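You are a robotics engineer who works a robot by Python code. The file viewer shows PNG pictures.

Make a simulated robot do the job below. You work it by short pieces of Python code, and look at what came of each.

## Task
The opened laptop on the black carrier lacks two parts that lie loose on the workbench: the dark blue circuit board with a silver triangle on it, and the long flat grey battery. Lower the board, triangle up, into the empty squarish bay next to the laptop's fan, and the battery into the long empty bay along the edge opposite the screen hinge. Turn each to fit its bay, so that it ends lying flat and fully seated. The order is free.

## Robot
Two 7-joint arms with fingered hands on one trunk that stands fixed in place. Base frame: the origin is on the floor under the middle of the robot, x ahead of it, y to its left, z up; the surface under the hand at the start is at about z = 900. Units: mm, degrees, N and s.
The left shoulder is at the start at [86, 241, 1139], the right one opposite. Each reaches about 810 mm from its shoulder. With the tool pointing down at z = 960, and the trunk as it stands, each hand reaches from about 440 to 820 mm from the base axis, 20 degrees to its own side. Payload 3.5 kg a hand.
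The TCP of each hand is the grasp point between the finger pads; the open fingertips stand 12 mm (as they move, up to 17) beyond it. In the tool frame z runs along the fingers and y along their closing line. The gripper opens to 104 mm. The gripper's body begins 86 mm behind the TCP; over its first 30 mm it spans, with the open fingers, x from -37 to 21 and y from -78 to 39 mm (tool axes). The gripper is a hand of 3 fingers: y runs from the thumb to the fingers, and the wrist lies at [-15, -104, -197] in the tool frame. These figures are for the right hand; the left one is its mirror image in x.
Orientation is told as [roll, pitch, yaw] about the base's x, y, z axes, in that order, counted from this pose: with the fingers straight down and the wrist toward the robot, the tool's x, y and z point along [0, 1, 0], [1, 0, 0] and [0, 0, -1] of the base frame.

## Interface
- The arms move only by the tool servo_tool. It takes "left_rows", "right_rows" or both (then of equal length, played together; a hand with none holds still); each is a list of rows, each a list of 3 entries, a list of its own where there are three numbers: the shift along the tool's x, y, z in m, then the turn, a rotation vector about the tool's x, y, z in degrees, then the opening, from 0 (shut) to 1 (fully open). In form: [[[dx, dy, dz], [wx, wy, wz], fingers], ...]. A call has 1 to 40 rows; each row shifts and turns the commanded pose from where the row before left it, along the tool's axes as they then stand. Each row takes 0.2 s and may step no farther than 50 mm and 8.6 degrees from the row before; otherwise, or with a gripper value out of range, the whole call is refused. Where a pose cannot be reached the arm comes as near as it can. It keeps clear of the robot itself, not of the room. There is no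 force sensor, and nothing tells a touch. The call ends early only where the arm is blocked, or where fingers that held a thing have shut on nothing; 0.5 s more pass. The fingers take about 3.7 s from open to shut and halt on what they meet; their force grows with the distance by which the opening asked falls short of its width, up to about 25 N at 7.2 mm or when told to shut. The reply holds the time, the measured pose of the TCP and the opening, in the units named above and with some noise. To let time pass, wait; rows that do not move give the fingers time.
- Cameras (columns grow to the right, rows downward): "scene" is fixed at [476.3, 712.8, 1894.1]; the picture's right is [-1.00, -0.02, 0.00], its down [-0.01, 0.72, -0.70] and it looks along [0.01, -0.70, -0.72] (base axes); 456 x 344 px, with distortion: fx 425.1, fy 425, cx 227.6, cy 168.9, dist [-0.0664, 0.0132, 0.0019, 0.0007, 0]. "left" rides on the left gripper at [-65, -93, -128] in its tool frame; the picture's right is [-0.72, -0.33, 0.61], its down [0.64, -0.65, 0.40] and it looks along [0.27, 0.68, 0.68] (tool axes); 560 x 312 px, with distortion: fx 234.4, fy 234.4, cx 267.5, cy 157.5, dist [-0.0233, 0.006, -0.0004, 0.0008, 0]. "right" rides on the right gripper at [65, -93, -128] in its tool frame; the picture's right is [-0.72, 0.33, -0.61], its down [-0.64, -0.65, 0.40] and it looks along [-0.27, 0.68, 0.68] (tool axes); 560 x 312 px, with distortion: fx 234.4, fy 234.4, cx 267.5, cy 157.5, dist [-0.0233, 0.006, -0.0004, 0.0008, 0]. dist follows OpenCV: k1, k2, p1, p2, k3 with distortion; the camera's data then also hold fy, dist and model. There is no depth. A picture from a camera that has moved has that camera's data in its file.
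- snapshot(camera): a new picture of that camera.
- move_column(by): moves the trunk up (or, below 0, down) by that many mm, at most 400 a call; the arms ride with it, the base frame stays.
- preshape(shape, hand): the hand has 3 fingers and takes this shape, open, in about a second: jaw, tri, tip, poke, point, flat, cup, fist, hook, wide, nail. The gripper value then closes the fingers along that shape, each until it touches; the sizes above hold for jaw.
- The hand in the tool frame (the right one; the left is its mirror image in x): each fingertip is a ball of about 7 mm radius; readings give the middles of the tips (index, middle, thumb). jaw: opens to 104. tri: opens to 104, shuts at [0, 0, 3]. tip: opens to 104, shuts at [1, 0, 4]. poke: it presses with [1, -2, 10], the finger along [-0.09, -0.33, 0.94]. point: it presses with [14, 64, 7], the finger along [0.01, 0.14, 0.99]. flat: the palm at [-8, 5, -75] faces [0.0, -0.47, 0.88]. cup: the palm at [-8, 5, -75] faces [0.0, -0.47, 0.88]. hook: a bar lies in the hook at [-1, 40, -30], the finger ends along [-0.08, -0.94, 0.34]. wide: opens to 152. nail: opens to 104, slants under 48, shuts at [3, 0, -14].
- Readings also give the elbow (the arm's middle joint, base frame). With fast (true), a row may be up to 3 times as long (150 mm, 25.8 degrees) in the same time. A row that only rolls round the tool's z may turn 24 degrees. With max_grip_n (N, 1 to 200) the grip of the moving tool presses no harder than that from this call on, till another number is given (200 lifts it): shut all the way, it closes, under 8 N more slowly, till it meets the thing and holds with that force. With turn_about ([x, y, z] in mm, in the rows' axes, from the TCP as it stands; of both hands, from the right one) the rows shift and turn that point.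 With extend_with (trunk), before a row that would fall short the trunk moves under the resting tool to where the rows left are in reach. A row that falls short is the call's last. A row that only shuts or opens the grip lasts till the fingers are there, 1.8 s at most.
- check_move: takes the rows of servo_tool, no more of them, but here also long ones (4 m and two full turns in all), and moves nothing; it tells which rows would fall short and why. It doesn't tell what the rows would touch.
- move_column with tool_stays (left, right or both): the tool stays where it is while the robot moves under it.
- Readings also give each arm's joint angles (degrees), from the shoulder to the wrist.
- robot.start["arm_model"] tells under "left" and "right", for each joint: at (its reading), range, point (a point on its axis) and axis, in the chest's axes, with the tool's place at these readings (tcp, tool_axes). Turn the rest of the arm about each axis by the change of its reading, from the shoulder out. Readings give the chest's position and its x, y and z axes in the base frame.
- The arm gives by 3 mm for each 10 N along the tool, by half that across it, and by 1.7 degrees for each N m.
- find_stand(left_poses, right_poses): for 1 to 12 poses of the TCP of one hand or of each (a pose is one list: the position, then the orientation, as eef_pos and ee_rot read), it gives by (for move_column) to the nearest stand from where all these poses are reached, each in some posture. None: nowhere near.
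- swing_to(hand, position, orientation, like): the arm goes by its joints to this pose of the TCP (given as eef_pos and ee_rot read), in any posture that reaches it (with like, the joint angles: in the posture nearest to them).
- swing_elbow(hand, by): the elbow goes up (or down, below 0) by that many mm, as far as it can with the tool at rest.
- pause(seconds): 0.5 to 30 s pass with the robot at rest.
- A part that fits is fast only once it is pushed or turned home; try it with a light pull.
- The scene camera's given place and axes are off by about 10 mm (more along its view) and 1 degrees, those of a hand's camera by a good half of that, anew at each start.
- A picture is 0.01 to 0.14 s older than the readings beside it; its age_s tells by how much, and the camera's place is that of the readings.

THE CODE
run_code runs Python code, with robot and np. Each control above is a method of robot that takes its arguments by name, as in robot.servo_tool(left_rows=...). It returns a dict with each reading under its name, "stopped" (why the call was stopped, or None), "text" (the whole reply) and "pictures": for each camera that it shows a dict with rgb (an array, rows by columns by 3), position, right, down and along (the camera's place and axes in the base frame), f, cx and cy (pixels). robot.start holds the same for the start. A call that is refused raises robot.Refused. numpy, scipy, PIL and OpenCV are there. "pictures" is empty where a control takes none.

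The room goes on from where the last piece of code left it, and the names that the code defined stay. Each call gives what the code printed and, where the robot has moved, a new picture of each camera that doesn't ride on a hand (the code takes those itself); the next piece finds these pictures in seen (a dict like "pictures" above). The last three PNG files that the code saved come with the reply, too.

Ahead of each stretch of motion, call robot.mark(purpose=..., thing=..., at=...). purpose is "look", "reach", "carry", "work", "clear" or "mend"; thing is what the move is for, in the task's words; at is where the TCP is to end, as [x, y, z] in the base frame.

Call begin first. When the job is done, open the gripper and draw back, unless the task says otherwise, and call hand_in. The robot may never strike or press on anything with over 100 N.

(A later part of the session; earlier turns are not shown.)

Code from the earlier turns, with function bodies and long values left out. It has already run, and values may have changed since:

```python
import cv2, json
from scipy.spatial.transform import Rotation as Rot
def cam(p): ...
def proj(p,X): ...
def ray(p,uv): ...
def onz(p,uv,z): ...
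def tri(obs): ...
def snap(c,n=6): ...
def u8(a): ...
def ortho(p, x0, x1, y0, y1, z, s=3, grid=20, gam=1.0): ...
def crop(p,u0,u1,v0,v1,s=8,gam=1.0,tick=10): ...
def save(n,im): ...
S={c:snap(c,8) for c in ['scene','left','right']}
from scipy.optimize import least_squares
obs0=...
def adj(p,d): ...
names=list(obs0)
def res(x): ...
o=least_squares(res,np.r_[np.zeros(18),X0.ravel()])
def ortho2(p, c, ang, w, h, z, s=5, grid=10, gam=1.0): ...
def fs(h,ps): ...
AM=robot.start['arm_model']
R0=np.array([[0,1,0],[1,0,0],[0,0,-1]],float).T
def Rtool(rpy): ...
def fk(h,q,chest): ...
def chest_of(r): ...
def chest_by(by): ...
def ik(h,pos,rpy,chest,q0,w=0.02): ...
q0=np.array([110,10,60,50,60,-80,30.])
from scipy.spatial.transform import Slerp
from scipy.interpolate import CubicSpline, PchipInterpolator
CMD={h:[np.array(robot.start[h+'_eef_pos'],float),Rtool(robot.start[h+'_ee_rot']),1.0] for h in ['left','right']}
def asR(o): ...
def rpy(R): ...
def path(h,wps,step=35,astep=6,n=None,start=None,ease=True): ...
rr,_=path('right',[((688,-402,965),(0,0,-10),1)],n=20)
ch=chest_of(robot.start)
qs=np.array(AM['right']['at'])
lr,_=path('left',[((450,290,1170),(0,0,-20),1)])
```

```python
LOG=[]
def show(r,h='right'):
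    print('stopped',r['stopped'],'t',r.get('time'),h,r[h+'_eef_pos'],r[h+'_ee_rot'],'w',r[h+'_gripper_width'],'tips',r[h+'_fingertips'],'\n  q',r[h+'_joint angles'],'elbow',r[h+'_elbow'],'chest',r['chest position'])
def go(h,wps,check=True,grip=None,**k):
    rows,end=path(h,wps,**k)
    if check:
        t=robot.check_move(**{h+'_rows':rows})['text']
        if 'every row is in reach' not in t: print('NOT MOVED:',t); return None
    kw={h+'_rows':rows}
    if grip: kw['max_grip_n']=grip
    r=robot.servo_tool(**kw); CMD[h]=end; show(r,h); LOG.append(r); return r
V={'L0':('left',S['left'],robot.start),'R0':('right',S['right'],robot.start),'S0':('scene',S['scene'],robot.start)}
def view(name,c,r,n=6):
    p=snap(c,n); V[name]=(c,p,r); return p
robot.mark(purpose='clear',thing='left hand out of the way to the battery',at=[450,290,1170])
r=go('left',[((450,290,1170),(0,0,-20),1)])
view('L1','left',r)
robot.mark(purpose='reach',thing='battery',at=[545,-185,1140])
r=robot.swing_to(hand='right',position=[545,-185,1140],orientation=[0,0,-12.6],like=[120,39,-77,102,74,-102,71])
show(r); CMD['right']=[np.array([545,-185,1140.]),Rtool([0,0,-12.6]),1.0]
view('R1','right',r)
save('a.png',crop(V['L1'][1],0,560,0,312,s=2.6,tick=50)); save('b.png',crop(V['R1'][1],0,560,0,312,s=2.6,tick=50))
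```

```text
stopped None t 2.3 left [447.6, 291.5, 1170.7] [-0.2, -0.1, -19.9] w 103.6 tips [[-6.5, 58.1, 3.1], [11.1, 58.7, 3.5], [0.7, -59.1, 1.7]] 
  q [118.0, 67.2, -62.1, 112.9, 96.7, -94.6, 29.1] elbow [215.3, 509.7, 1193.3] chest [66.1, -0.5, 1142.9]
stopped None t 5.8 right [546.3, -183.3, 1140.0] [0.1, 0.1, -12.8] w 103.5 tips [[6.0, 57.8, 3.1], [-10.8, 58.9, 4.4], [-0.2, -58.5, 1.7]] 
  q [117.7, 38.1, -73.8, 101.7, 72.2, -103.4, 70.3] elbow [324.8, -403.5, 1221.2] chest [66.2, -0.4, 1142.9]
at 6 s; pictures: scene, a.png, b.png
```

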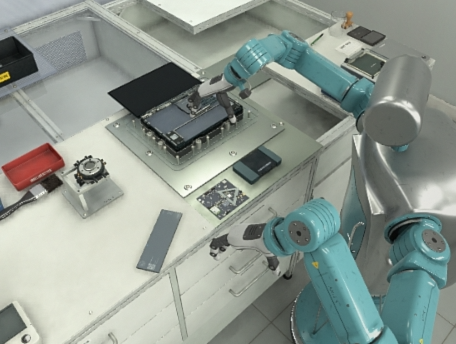

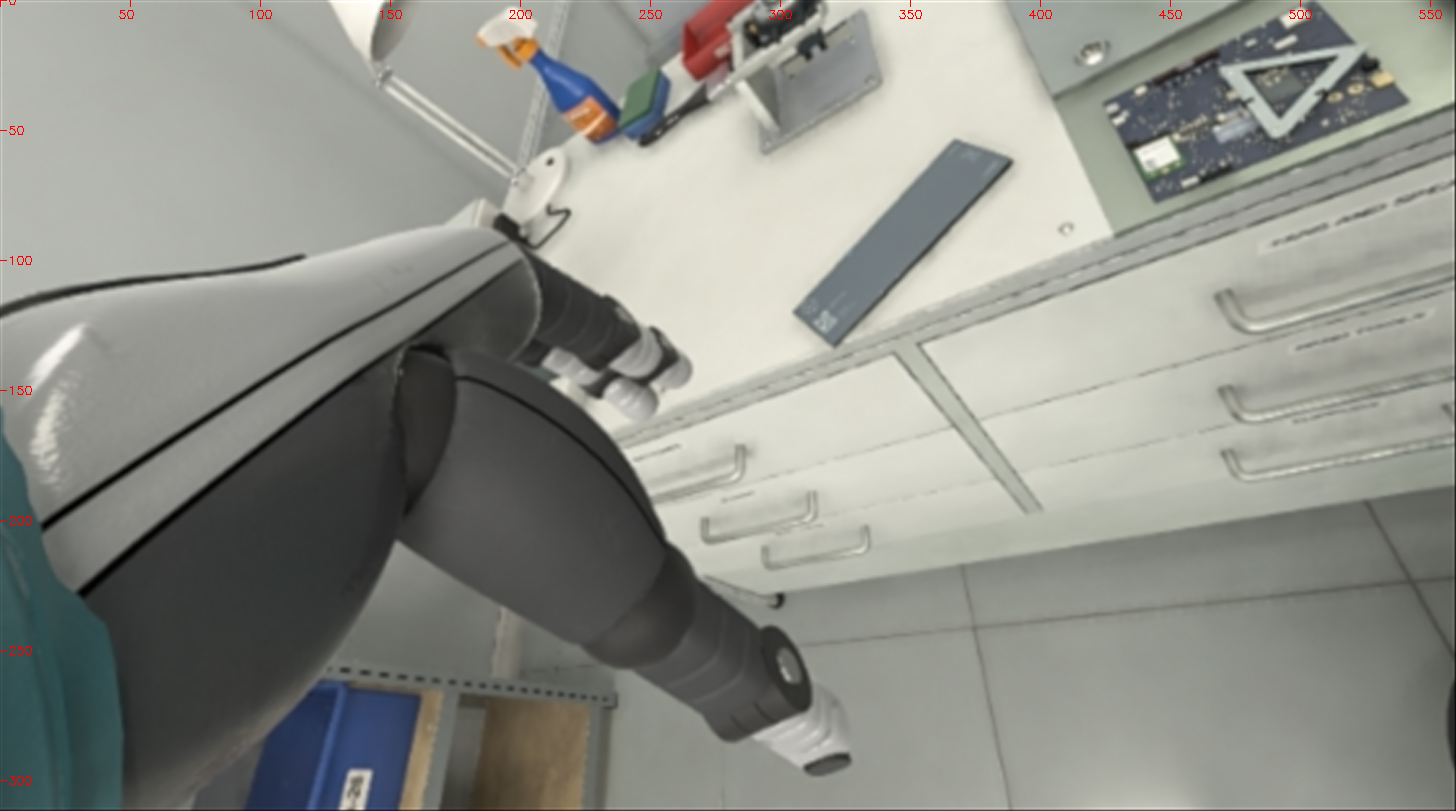

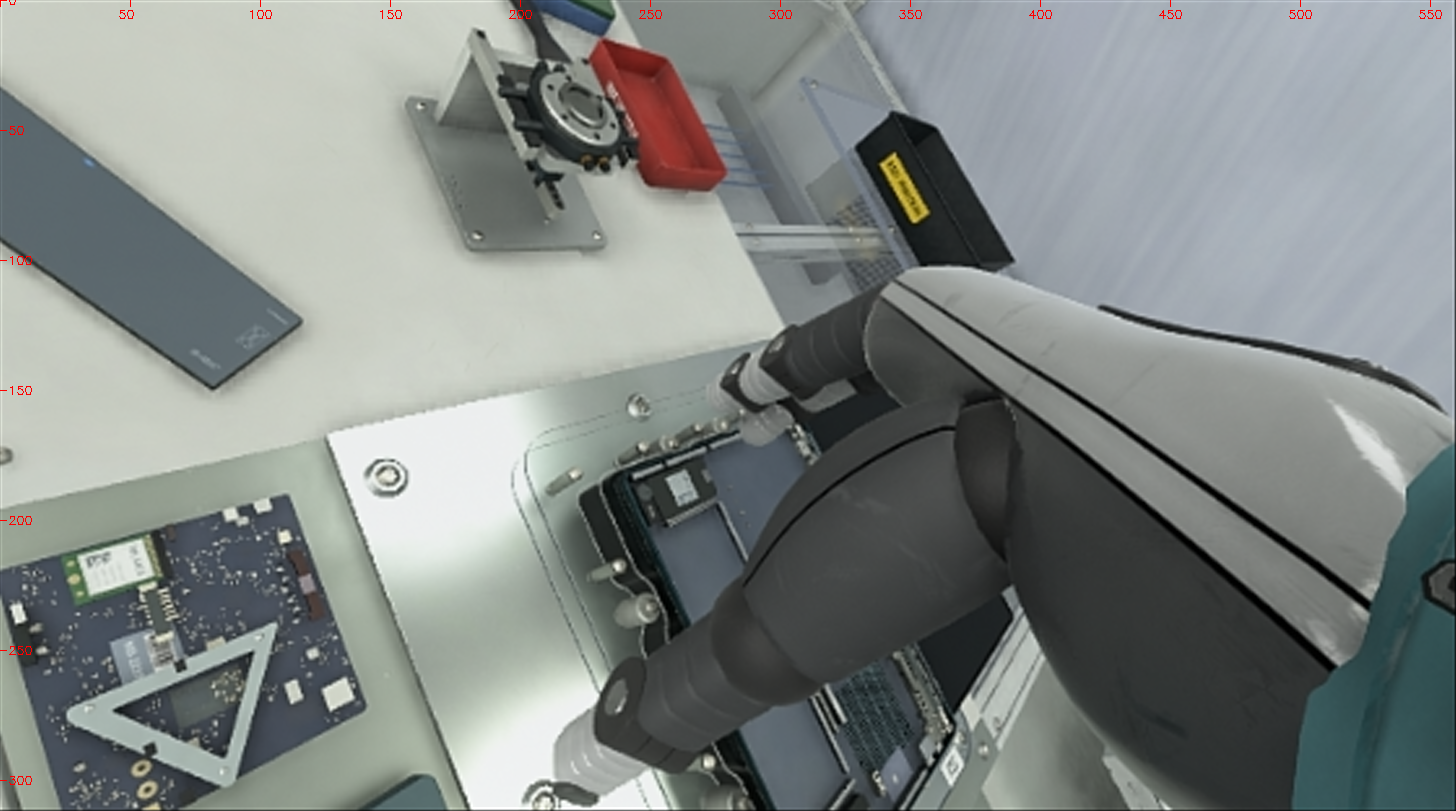

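```python
def diag(name):
    c,p,r=V[name]; T=np.array(r[c+'_eef_pos']); Rt=Rtool(r[c+'_ee_rot'])
    pf,Rf,_=fk(c,np.array(r[c+'_joint angles']),chest_of(r))
    Rc,C,_,_=cam(p)
    print(name,'read',T,'fk',pf,rpy(Rf),'cam in tool(read)',Rt.T@(C-T),'(fk)',Rf.T@(C-pf), (Rc@Rt).ravel().round(4).tolist())
for n in ['L0','L1','R0','R1']: diag(n)
rr,_=path('right',[((683,56,950),(0,0,-12.6),1),((683,56,907),(0,0,-12.6),1)])
print(robot.check_move(right_rows=rr)['text'])
robot.mark(purpose='reach',thing='battery',at=[545,-185,1010])
r=robot.move_column(by=-130); print(r['text'])
view('R2','right',r); view('L2','left',r); diag('R2'); diag('L2')
print(robot.check_move(right_rows=[[[0,0,0],[0,0,0],1]])['text'])
save('a.png',crop(V['L2'][1],0,560,0,312,s=2.6,tick=50)); save('b.png',crop(V['R2'][1],0,560,0,312,s=2.6,tick=50))
```

```text
L0 read [ 467.3   52.  1191.5] fk [ 466.04   51.77 1192.91] [0.07 0.04 0.05] cam in tool(read) [ -65.7  -94.1 -127.7] (fk) [ -65.25  -92.99 -126.32] [-0.7195, -0.3255, 0.6135, 0.6401, -0.6536, 0.4039, 0.2695, 0.6833, 0.6786]
L1 read [ 447.6  291.5 1170.7] fk [ 448.77  290.43 1172.1 ] [ -0.23  -0.03 -19.96] cam in tool(read) [ -64.68  -92.02 -128.54] (fk) [ -64.23  -93.58 -127.01] [-0.7201, -0.3281, 0.6114, 0.6401, -0.6542, 0.4028, 0.2678, 0.6814, 0.6812]
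R0 read [ 428.  -362.6 1158.1] fk [ 427.45 -363.96 1158.31] [-0.02 -0.04  0.02] cam in tool(read) [  63.6  -90.5 -127.3] (fk) [  64.95  -89.83 -127.17] [-0.7196, 0.3257, -0.6133, -0.6402, -0.6532, 0.4043, -0.2689, 0.6835, 0.6786]
R1 read [ 546.3 -183.3 1140. ] fk [ 545.56 -185.26 1140.5 ] [  0.15   0.01 -12.78] cam in tool(read) [  63.46  -91.09 -128.03] (fk) [  65.67  -90.57 -127.62] [-0.7188, 0.3265, -0.6138, -0.6418, -0.651, 0.4053, -0.2673, 0.6852, 0.6775]
every row is in reach
right fingertips at the last pose, as now bent (base frame): [[741.0, 49.0, 904.0], [738.0, 32.0, 903.0], [626.0, 69.0, 905.0]]
time: 7.9
left_eef_pos: [447.3, 289.8, 1041.9]
left_ee_rot: [-0.1, -0.2, -20.0]
left_gripper_width: 103.6
left_shape: jaw
left_fingertips: [[-6.5, 58.1, 3.1], [11.1, 58.7, 3.5], [0.7, -59.1, 1.7]]
left_joint angles: [106.5, 63.8, -29.9, 121.6, 97.0, -109.9, 36.2]
left_elbow: [284.4, 506.6, 1026.1]
right_eef_pos: [542.5, -185.9, 1011.5]
right_ee_rot: [0.1, 0.2, -12.7]
right_gripper_width: 103.5
right_shape: jaw
right_fingertips: [[6.0, 57.8, 3.1], [-10.8, 58.9, 4.4], [-0.2, -58.5, 1.7]]
right_joint angles: [119.9, 38.9, -60.9, 112.9, 72.5, -115.2, 75.6]
right_elbow: [382.5, -407.6, 1066.2]
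trunk travel left (down, up): [-107.0, 648.0]
chest position: [119.0, 0.5, 1012.7]
chest axes: [[0.944, 0.0, -0.3301], [0.0, 1.0, 0.0001], [0.3301, 0.0, 0.944]]
R2 read [ 542.5 -185.9 1011.5] fk [ 544.57 -183.99 1012.05] [  0.15   0.   -12.62] cam in tool(read) [  67.49  -91.77 -127.66] (fk) [  65.42  -92.83 -127.39] [-0.7193, 0.3252, -0.6139, -0.6412, -0.6508, 0.4065, -0.2674, 0.6861, 0.6766]
L2 read [ 447.3  289.8 1041.9] fk [ 447.94  290.51 1042.48] [ -0.07  -0.16 -20.02] cam in tool(read) [ -65.4   -92.36 -128.81] (fk) [ -66.25  -92.78 -128.22] [-0.7188, -0.3267, 0.6136, 0.641, -0.6531, 0.4032, 0.269, 0.6832, 0.6789]
every row is in reach
right fingertips at the last pose, as now bent (base frame): [[603.0, -192.0, 1007.0], [600.0, -209.0, 1006.0], [487.0, -172.0, 1008.0]]
at 8 s; pictures: scene, a.png, b.png
```

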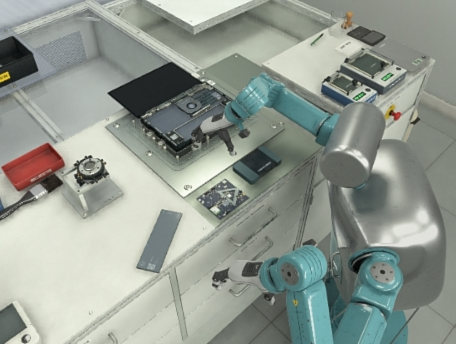

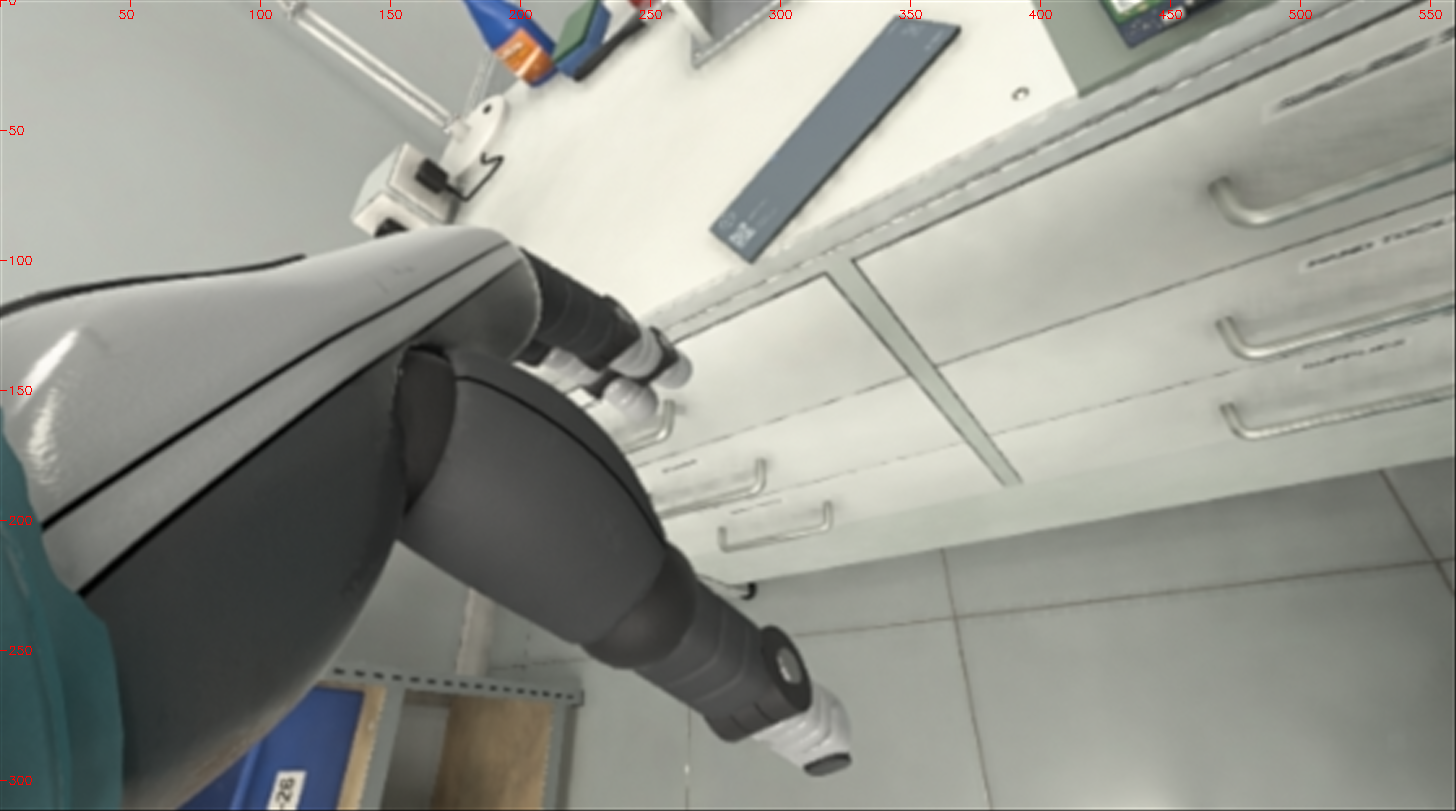

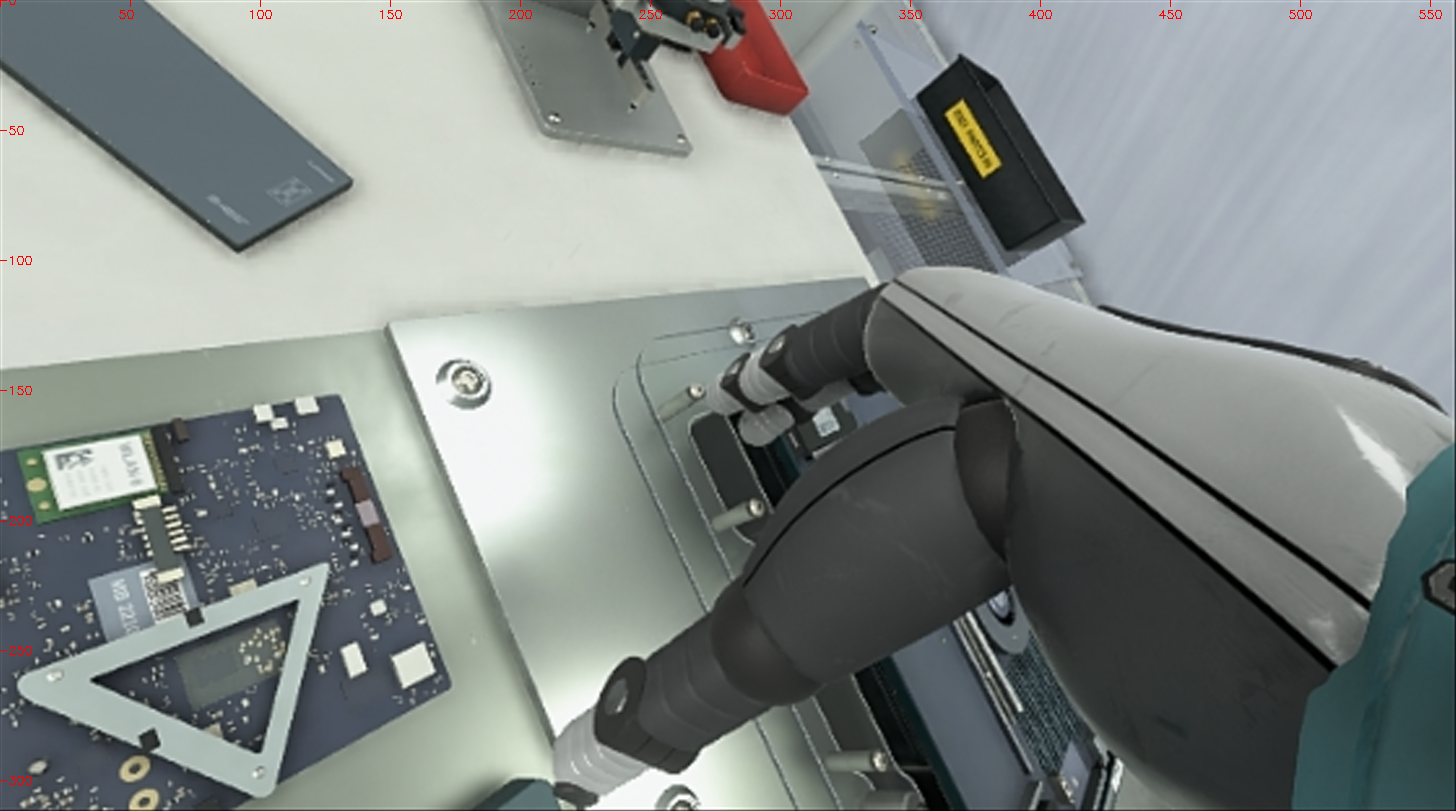

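```python
def cmdpose(h,r,N=24):
    rng=np.random.default_rng(0); tips=np.array(r[h+'_fingertips']); p,R,_=CMD[h]; D=[]
    for i in range(N):
        d=rng.uniform(-1,1,3); d[2]-=1
        c=robot.check_move(**{h+'_rows':[[(d/1000).tolist(),[0,0,0],CMD[h][2]]]})
        f=np.array(c[h+' fingertips at the last pose, as now bent (base frame)'])
        D.append(f-(p+(tips+d)@R.T))
    return np.mean(D,0)
CMD['right'][0]=np.array([545,-185,1010.]); CMD['left'][0]=CMD['left'][0]-[0,0,130]
D=cmdpose('right',r); print(D); CMD['right'][0]=CMD['right'][0]+D.mean(0)
view('S2','scene',r,8)
robot.mark(purpose='reach',thing='battery',at=[683,57,930])
r=go('right',[((665,25,965),(0,0,-12.6),0.78),((683,57,930),(0,0,-12.6),0.78)])
if r:
    view('R3','right',r); view('L3','left',r); diag('R3')
    save('a.png',crop(V['L3'][1],230,430,0,130,s=7)); save('b.png',crop(V['R3'][1],0,560,0,312,s=2.6,tick=50))
```

```text
[[ 0.27 -0.13  0.08]
 [ 0.11 -0.2   0.38]
 [-0.42  0.39 -0.32]]
stopped None t 10.5 right [684.5, 58.5, 928.7] [0.0, 0.0, -12.7] w 81.2 tips [[6.7, 48.5, 3.7], [-11.4, 46.7, 3.9], [-0.7, -47.6, 3.0]] 
  q [123.4, -10.2, -87.5, 49.5, 65.4, -87.5, 71.4] elbow [421.6, -160.1, 1080.3] chest [118.7, 0.2, 1013.1]
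R3 read [684.5  58.5 928.7] fk [683.44  58.64 929.64] [ -0.1    0.06 -12.64] cam in tool(read) [  65.52  -91.66 -129.17] (fk) [  65.47  -90.66 -128.25] [-0.7184, 0.3267, -0.6141, -0.6415, -0.6526, 0.4033, -0.269, 0.6837, 0.6784]
at 11 s; pictures: scene, a.png, b.png
```

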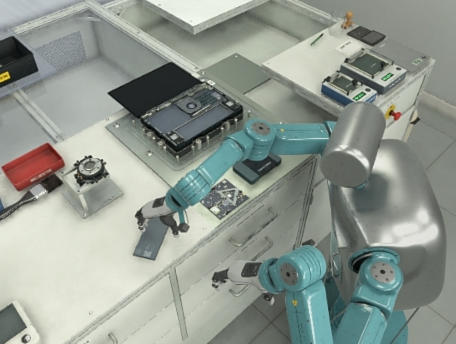

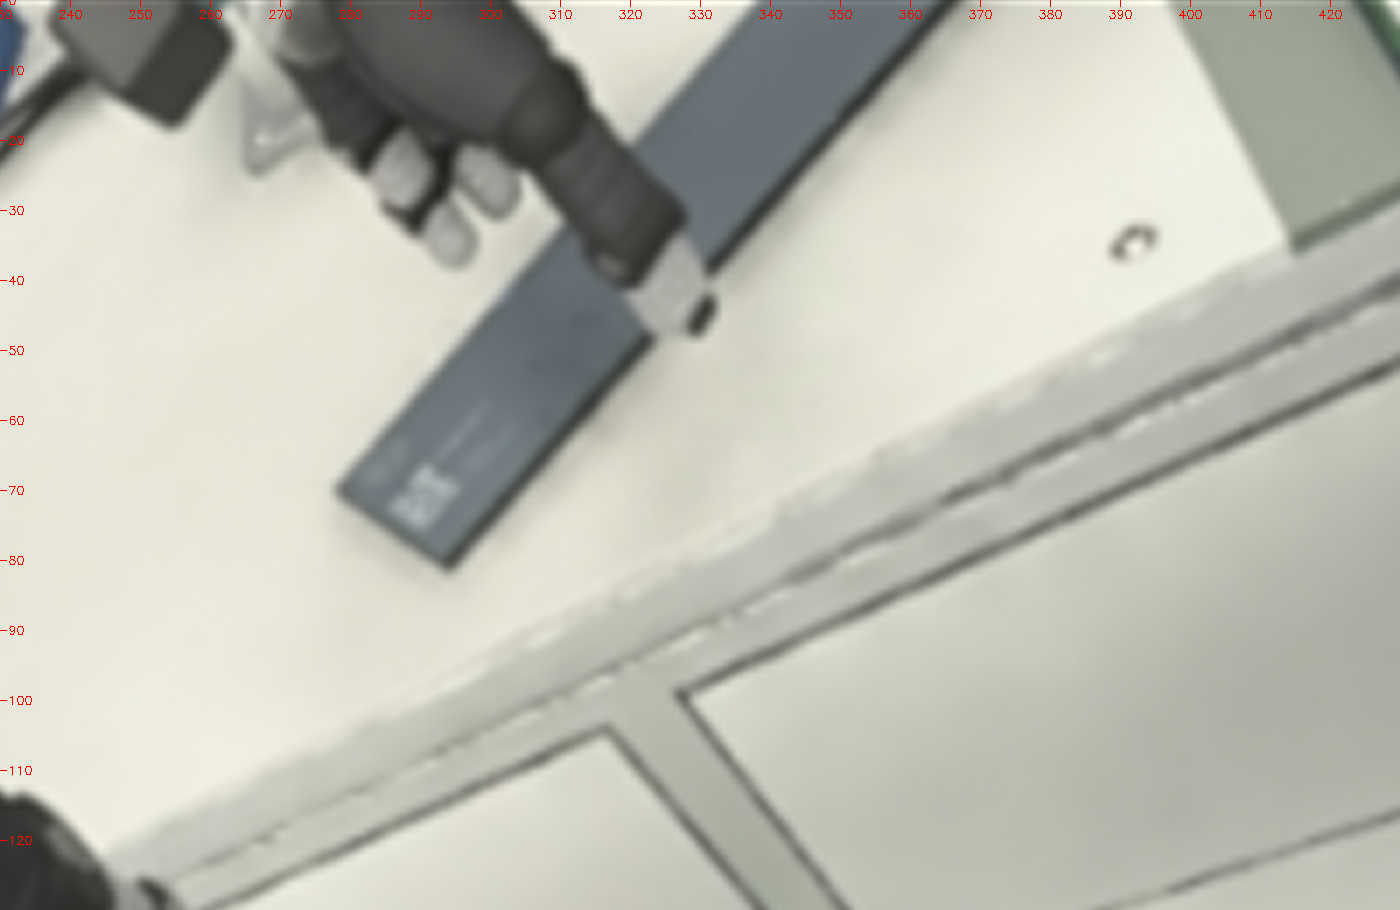

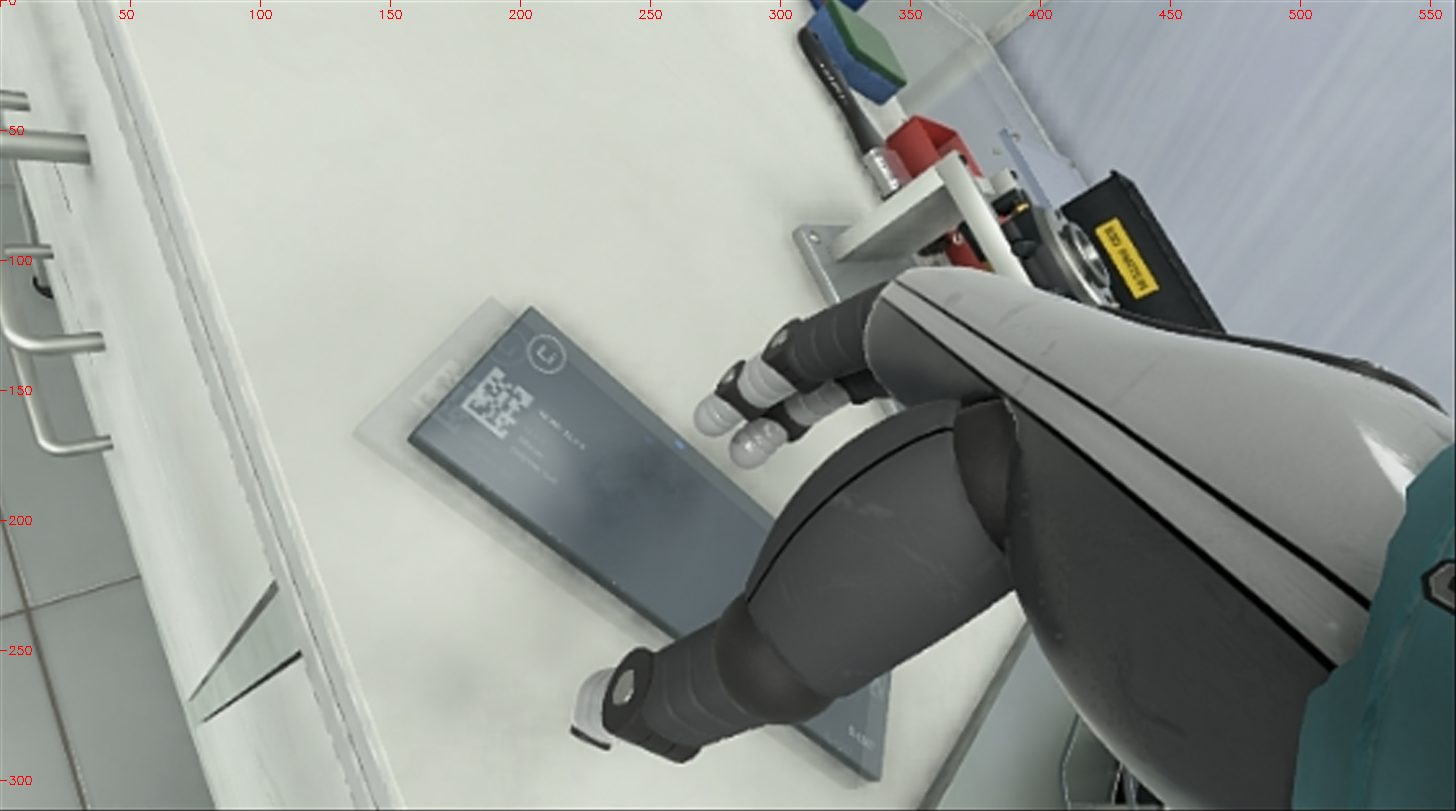

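```python
ps=[robot.snapshot(camera='right')['pictures']['right'] for i in range(4)]
print([(p['age_s'],p['position']) for p in ps],[np.abs(p['rgb'].astype(float)-ps[0]['rgb']).mean() for p in ps])
view('R3','right',r)
save('a.png',crop(V['R3'][1],130,360,105,312,s=6)); save('b.png',crop(V['R2'][1],0,190,140,312,s=7))
```

```text
[(0.105, array([ 609.4,  142.6, 1057.9])), (0.105, array([ 609.4,  142.6, 1057.9])), (0.105, array([ 609.4,  142.6, 1057.9])), (0.105, array([ 609.4,  142.6, 1057.9]))] [np.float64(0.0), np.float64(11.810223977411477), np.float64(32.149479166666666), np.float64(3.2067193223443224)]
at 11 s; pictures: a.png, b.png
```

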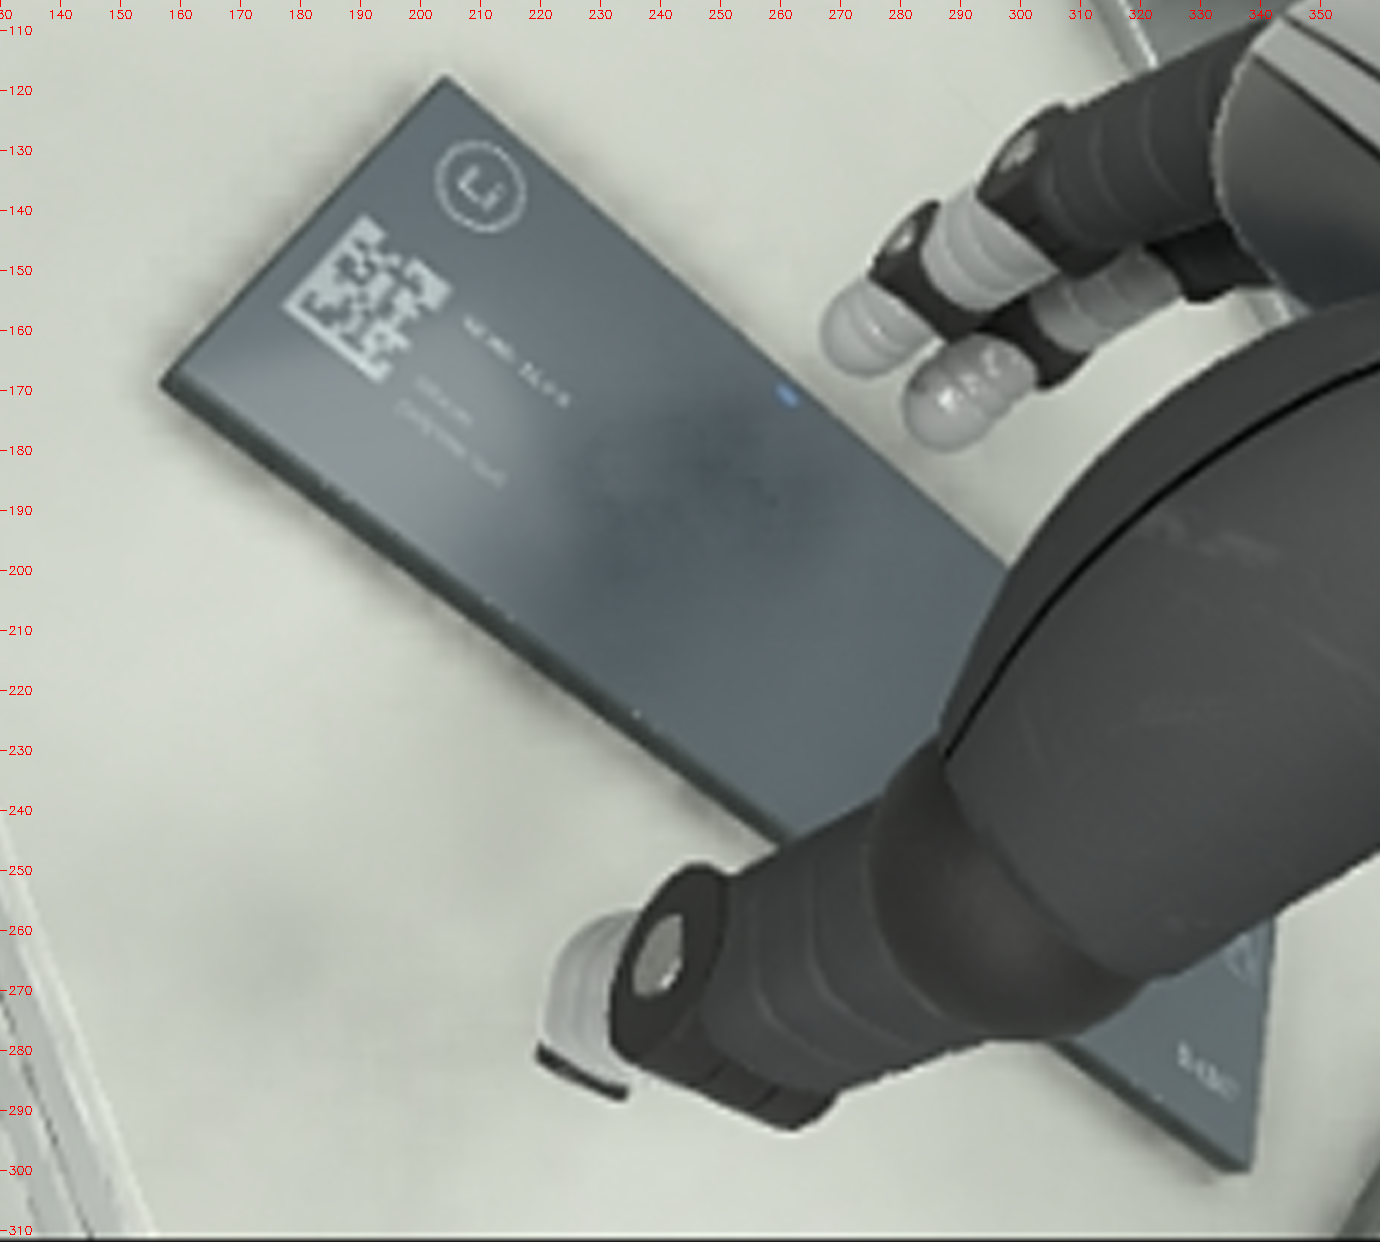

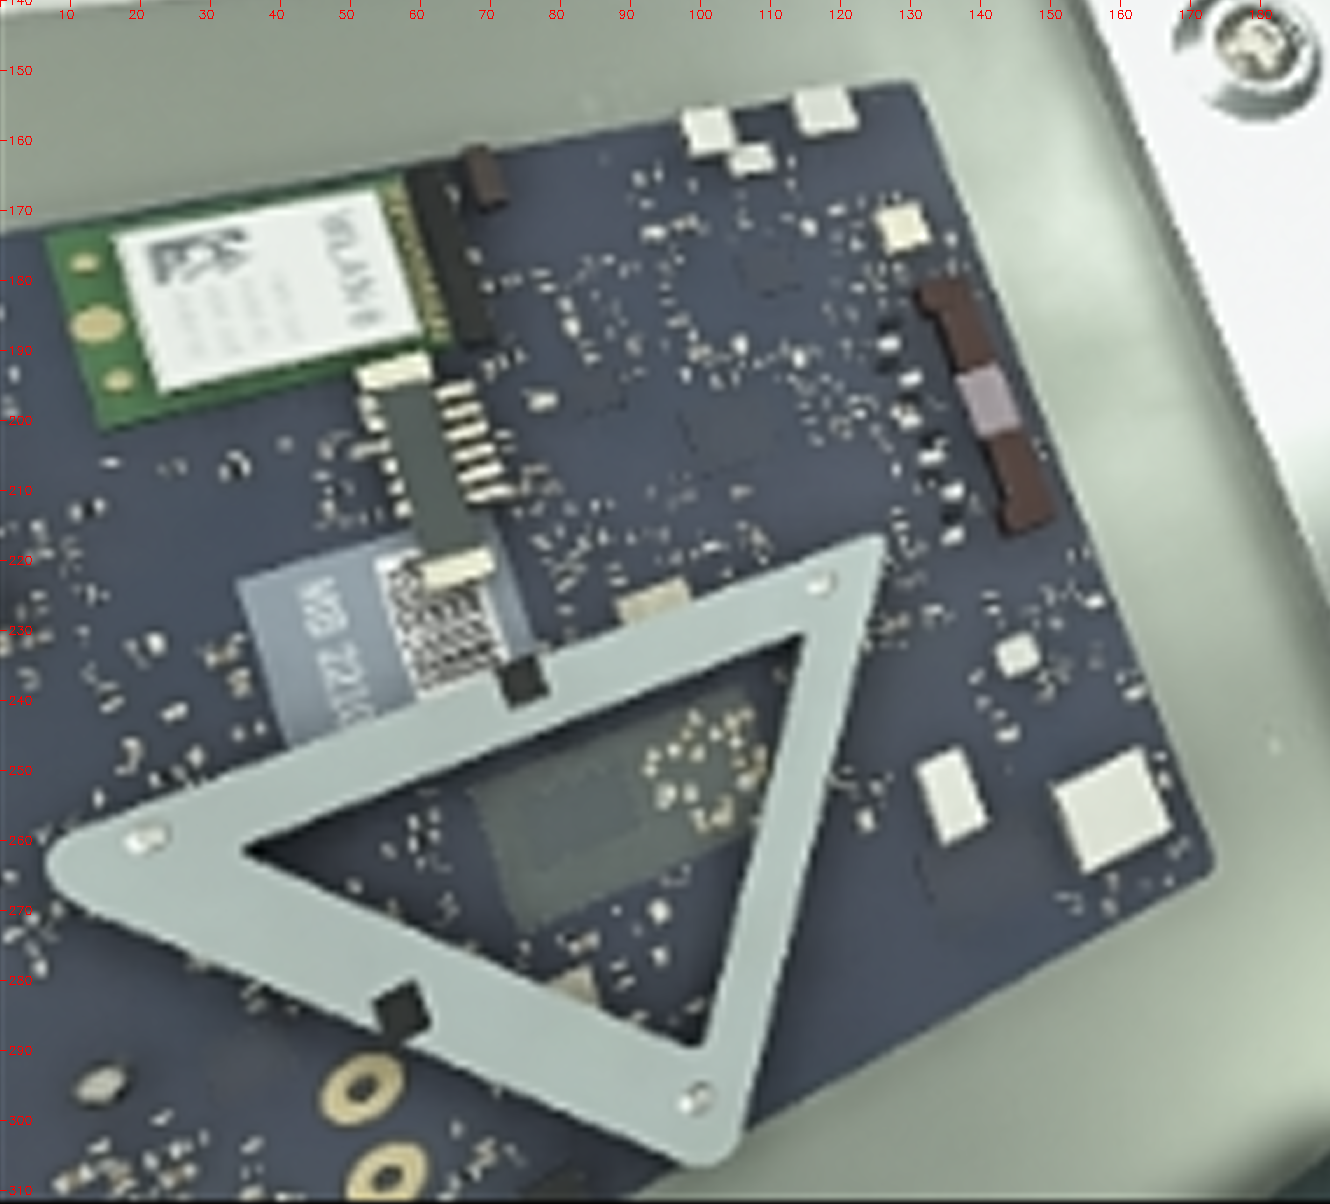

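```python
def snap(c,n=6):
    robot.snapshot(camera=c)
    ps=[robot.snapshot(camera=c)['pictures'][c] for i in range(n)]
    p=dict(ps[-1]); p['rgb']=np.mean([q['rgb'].astype(np.float32) for q in ps],0); return p
# tool poses for the views
TP={}
def settp(name,cp,cr,wc=0.5):
    c,p,r=V[name]; pf,Rf,_=fk(c,np.array(r[c+'_joint angles']),chest_of(r)); U,_,Vt=np.linalg.svd(Rf); Rf=U@Vt
    T=wc*np.array(cp,float)+(1-wc)*(0.7*pf+0.3*np.array(r[c+'_eef_pos']))
    R=Rot.from_matrix([asR(cr),Rf,Rtool(r[c+'_ee_rot'])]).mean([wc*.7,.6*(1-wc*.7),.4*(1-wc*.7)]).as_matrix(); TP[name]=(T,R)
print(cmdpose('left',r))
settp('L0',[466.3,52,1192.3],[0,0,0]); settp('R0',[427.6,-363.6,1158.2],[0,0,0]); settp('L1',[448.7,290.2,1171.5],[0,0,-20]); settp('L2',[448.5,290.2,1041.7],[0,0,-20])
settp('R1',[545,-185,1140],[0,0,-12.6]); settp('R2',[545,-185,1010],[0,0,-12.6]); settp('R3',[683,57,930],[0,0,-12.6])
MN={}
for h,ns in [('left',['L0','L1','L2']),('right',['R0','R1','R2','R3'])]:
    Rm=Rot.from_matrix([cam(V[n][1])[0]@TP[n][1] for n in ns]).mean().as_matrix()
    MN[h]=(np.array([65 if h=='right' else -65,-93,-128.]),Rm)
def mkview(name,m,d):
    c,p,_=V[name]
    if c=='scene': return adj(p,m)
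    T,R=TP[name]; T=T+d[:3]; R=Rot.from_rotvec(np.radians(d[3:])).as_matrix()@R
    return handcam(p,c,T,R,m)
def handcam(p,c,T,R,m):
    t,Rm=MN[c]; Rc=Rot.from_rotvec(np.radians(m[3:])).as_matrix()@Rm@R.T
    q=dict(p); q['right'],q['down'],q['along']=Rc; q['position']=T+R@(t+Rm.T@m[:3]); q['T']=T; q['R']=R; return q
MT={'left':o.x[:6].copy(),'right':o.x[6:12].copy(),'scene':o.x[12:18].copy()}
DV={n:np.zeros(6) for n in TP}
VN=['L0','L1','L2','R0','R1','R2','R3','S0']
def PV(n): return mkview(n,MT[V[n][0]],DV.get(n,np.zeros(6)))
PT={n:X for n,X in zip(names,o.x[18:].reshape(-1,3))}
OB={n:{{'left':'L0','right':'R0','scene':'S0'}[c]:np.array(uv) for c,uv in d.items()} for n,d in obs0.items()}
def addpt(n,v,uv,z): PT[n]=onz(PV(v),uv,z)[0]; OB[n]={v:np.array(uv,float)}
addpt('wl','R2',(38,181),901); addpt('k1','R2',(74.7,237),902.7); addpt('k2','R2',(57.4,285),902.7); addpt('s3','R2',(21,259.7),902.7)
addpt('w2','R2',(136,253.8),900); addpt('w3','R2',(129,172.5),899); addpt('w4','R2',(145.3,233.5),899)
addpt('qr','R3',(191,154.5),902); addpt('li','R3',(210,136),902); addpt('blue','R3',(261,170.8),902)
addpt('cFL','R3',(204,117.3),902); addpt('cNL','R3',(158.3,166.3),902); addpt('cNR','R3',(338.5,298.5),902); addpt('cFR','R2',(135,68.7),902); addpt('bin','R2',(111,73.3),902); addpt('txt','R3',(331,283.3),902)
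addpt('bolt1','R2',(179,146.5),903); addpt('fs1','R2',(213.3,45.5),905); addpt('fs2','R2',(262.2,53.7),905); addpt('fs3','R1',(161.3,40.8),905); addpt('tsc','L1',(409.7,87.7),897); addpt('bolt2','R1',(245.7,156),903); addpt('bolt3','R0',(137.7,185.7),903)
def sheet(ns,vs,hw=12,s=5):
    rows=[]
    for v in vs:
        p=PV(v); row=[]
        for n in ns:
            im=u8(ortho2(p,PT[n],-45,2*hw,2*hw,PT[n][2],s=s,grid=None)).copy(); cv2.drawMarker(im,(hw*s,hw*s),(255,0,0),cv2.MARKER_CROSS,7,1); cv2.putText(im,n+' '+v,(2,10),0,.35,(255,255,0),1); row.append(im)
        rows.append(np.hstack(row))
    return np.vstack(rows)
ns=list(PT); print(len(ns))
save('a.png',sheet(ns[:14],VN,10)); save('b.png',sheet(ns[14:28],VN,10)); save('c.png',sheet(ns[28:],VN,10))
```

```text
[[-1.01  0.27  0.83]
 [-0.89 -0.39  0.23]
 [-1.34 -0.91  0.43]]
41
at 11 s; pictures: scene, a.png, b.png, c.png
```

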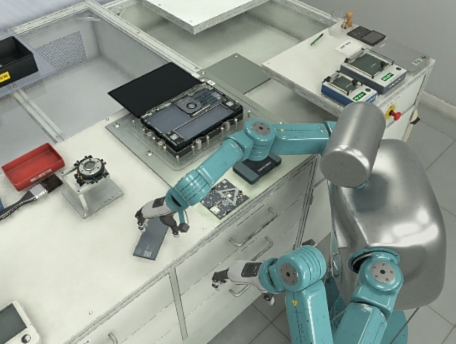

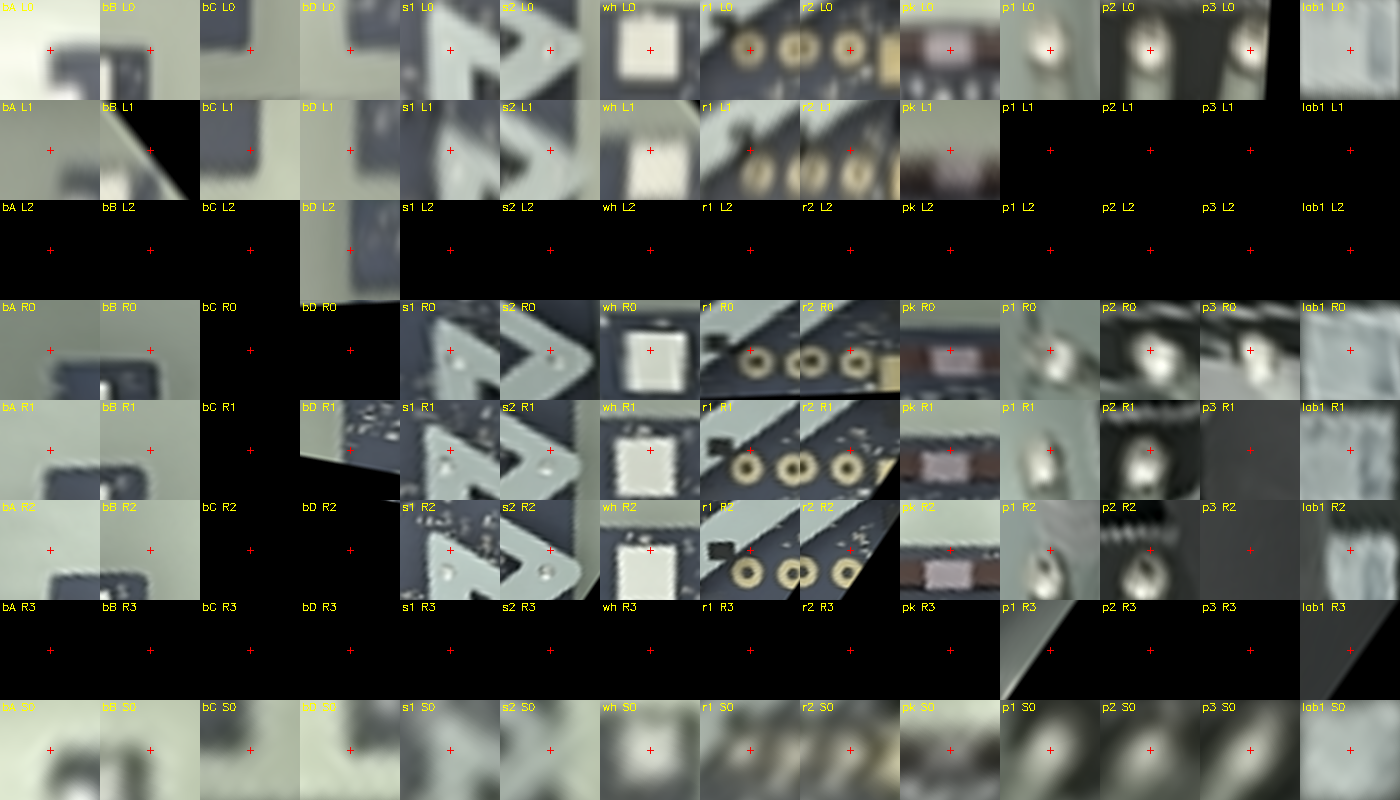

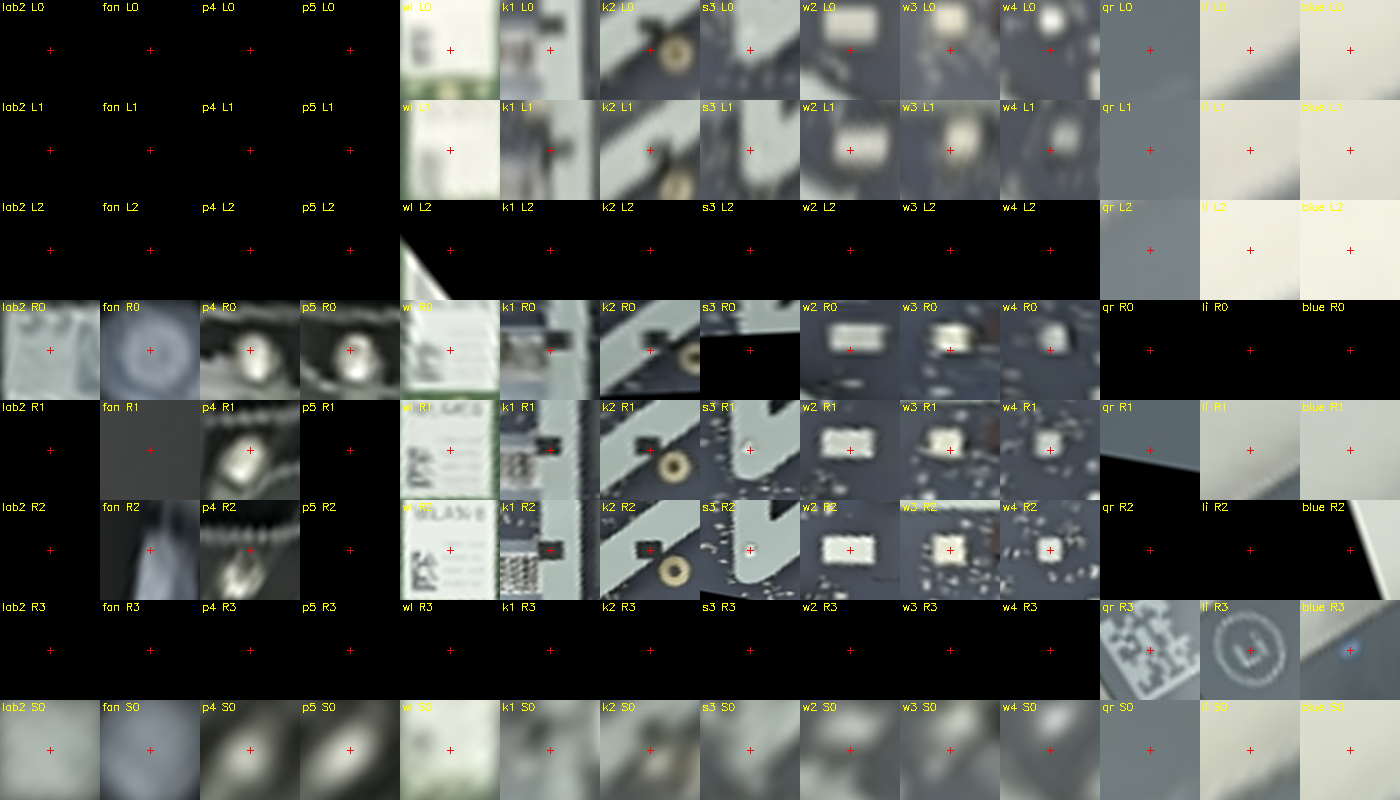

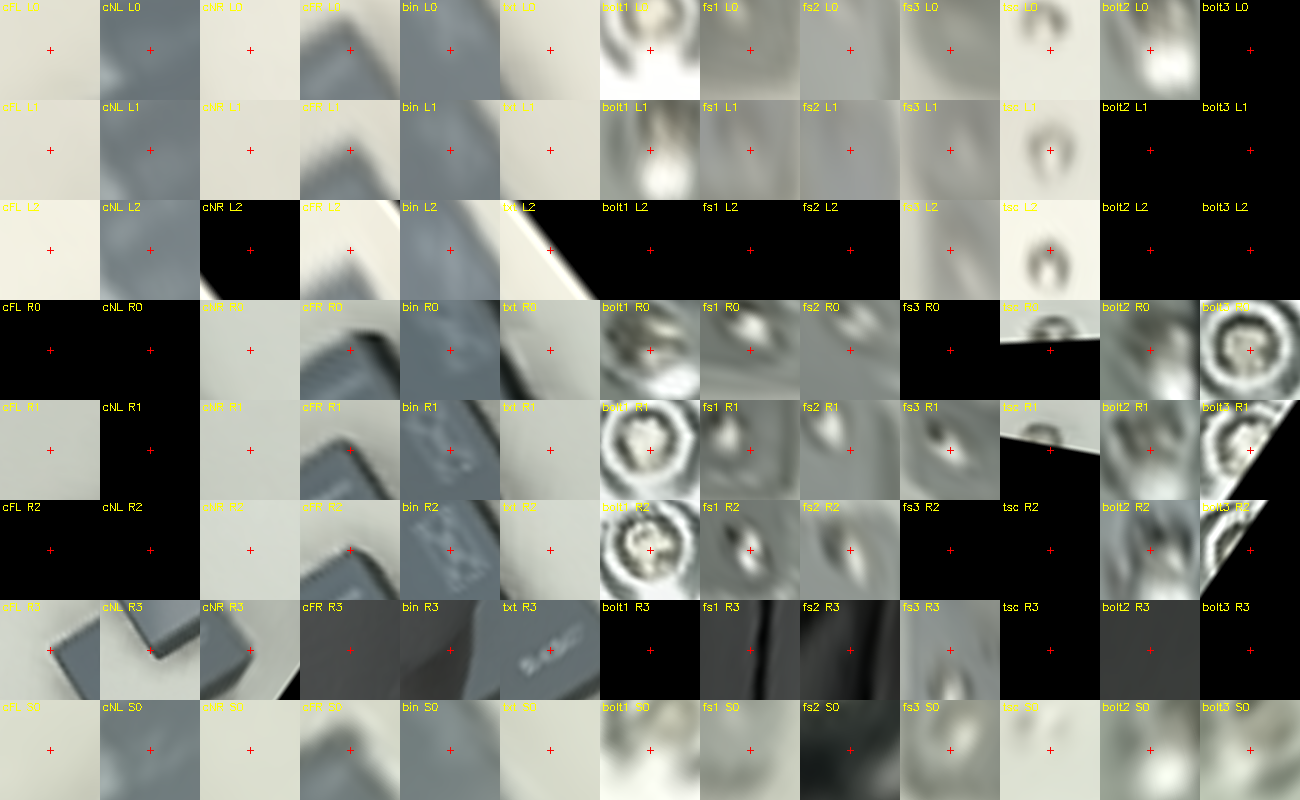

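```python
view('S3','scene',r,8); view('L3','left',r); view('R3b','right',r); TP['L3']=TP['L2']; DV['L3']=np.zeros(6)
def nrm(a): return a/a.mean()*150
print(np.abs(nrm(V['R3b'][1]['rgb'])-nrm(V['R3'][1]['rgb'])).max())
save('a.png',np.hstack([crop(V['S2'][1],100,290,60,285,s=4),crop(V['S3'][1],100,290,60,285,s=4)]))
save('b.png',np.vstack([ortho2(PV(v),(683,57),-12.6,300,120,903,s=4) for v in ['L2','L3','R3']]))
```

```text
2.0670319
at 11 s; pictures: a.png, b.png
```

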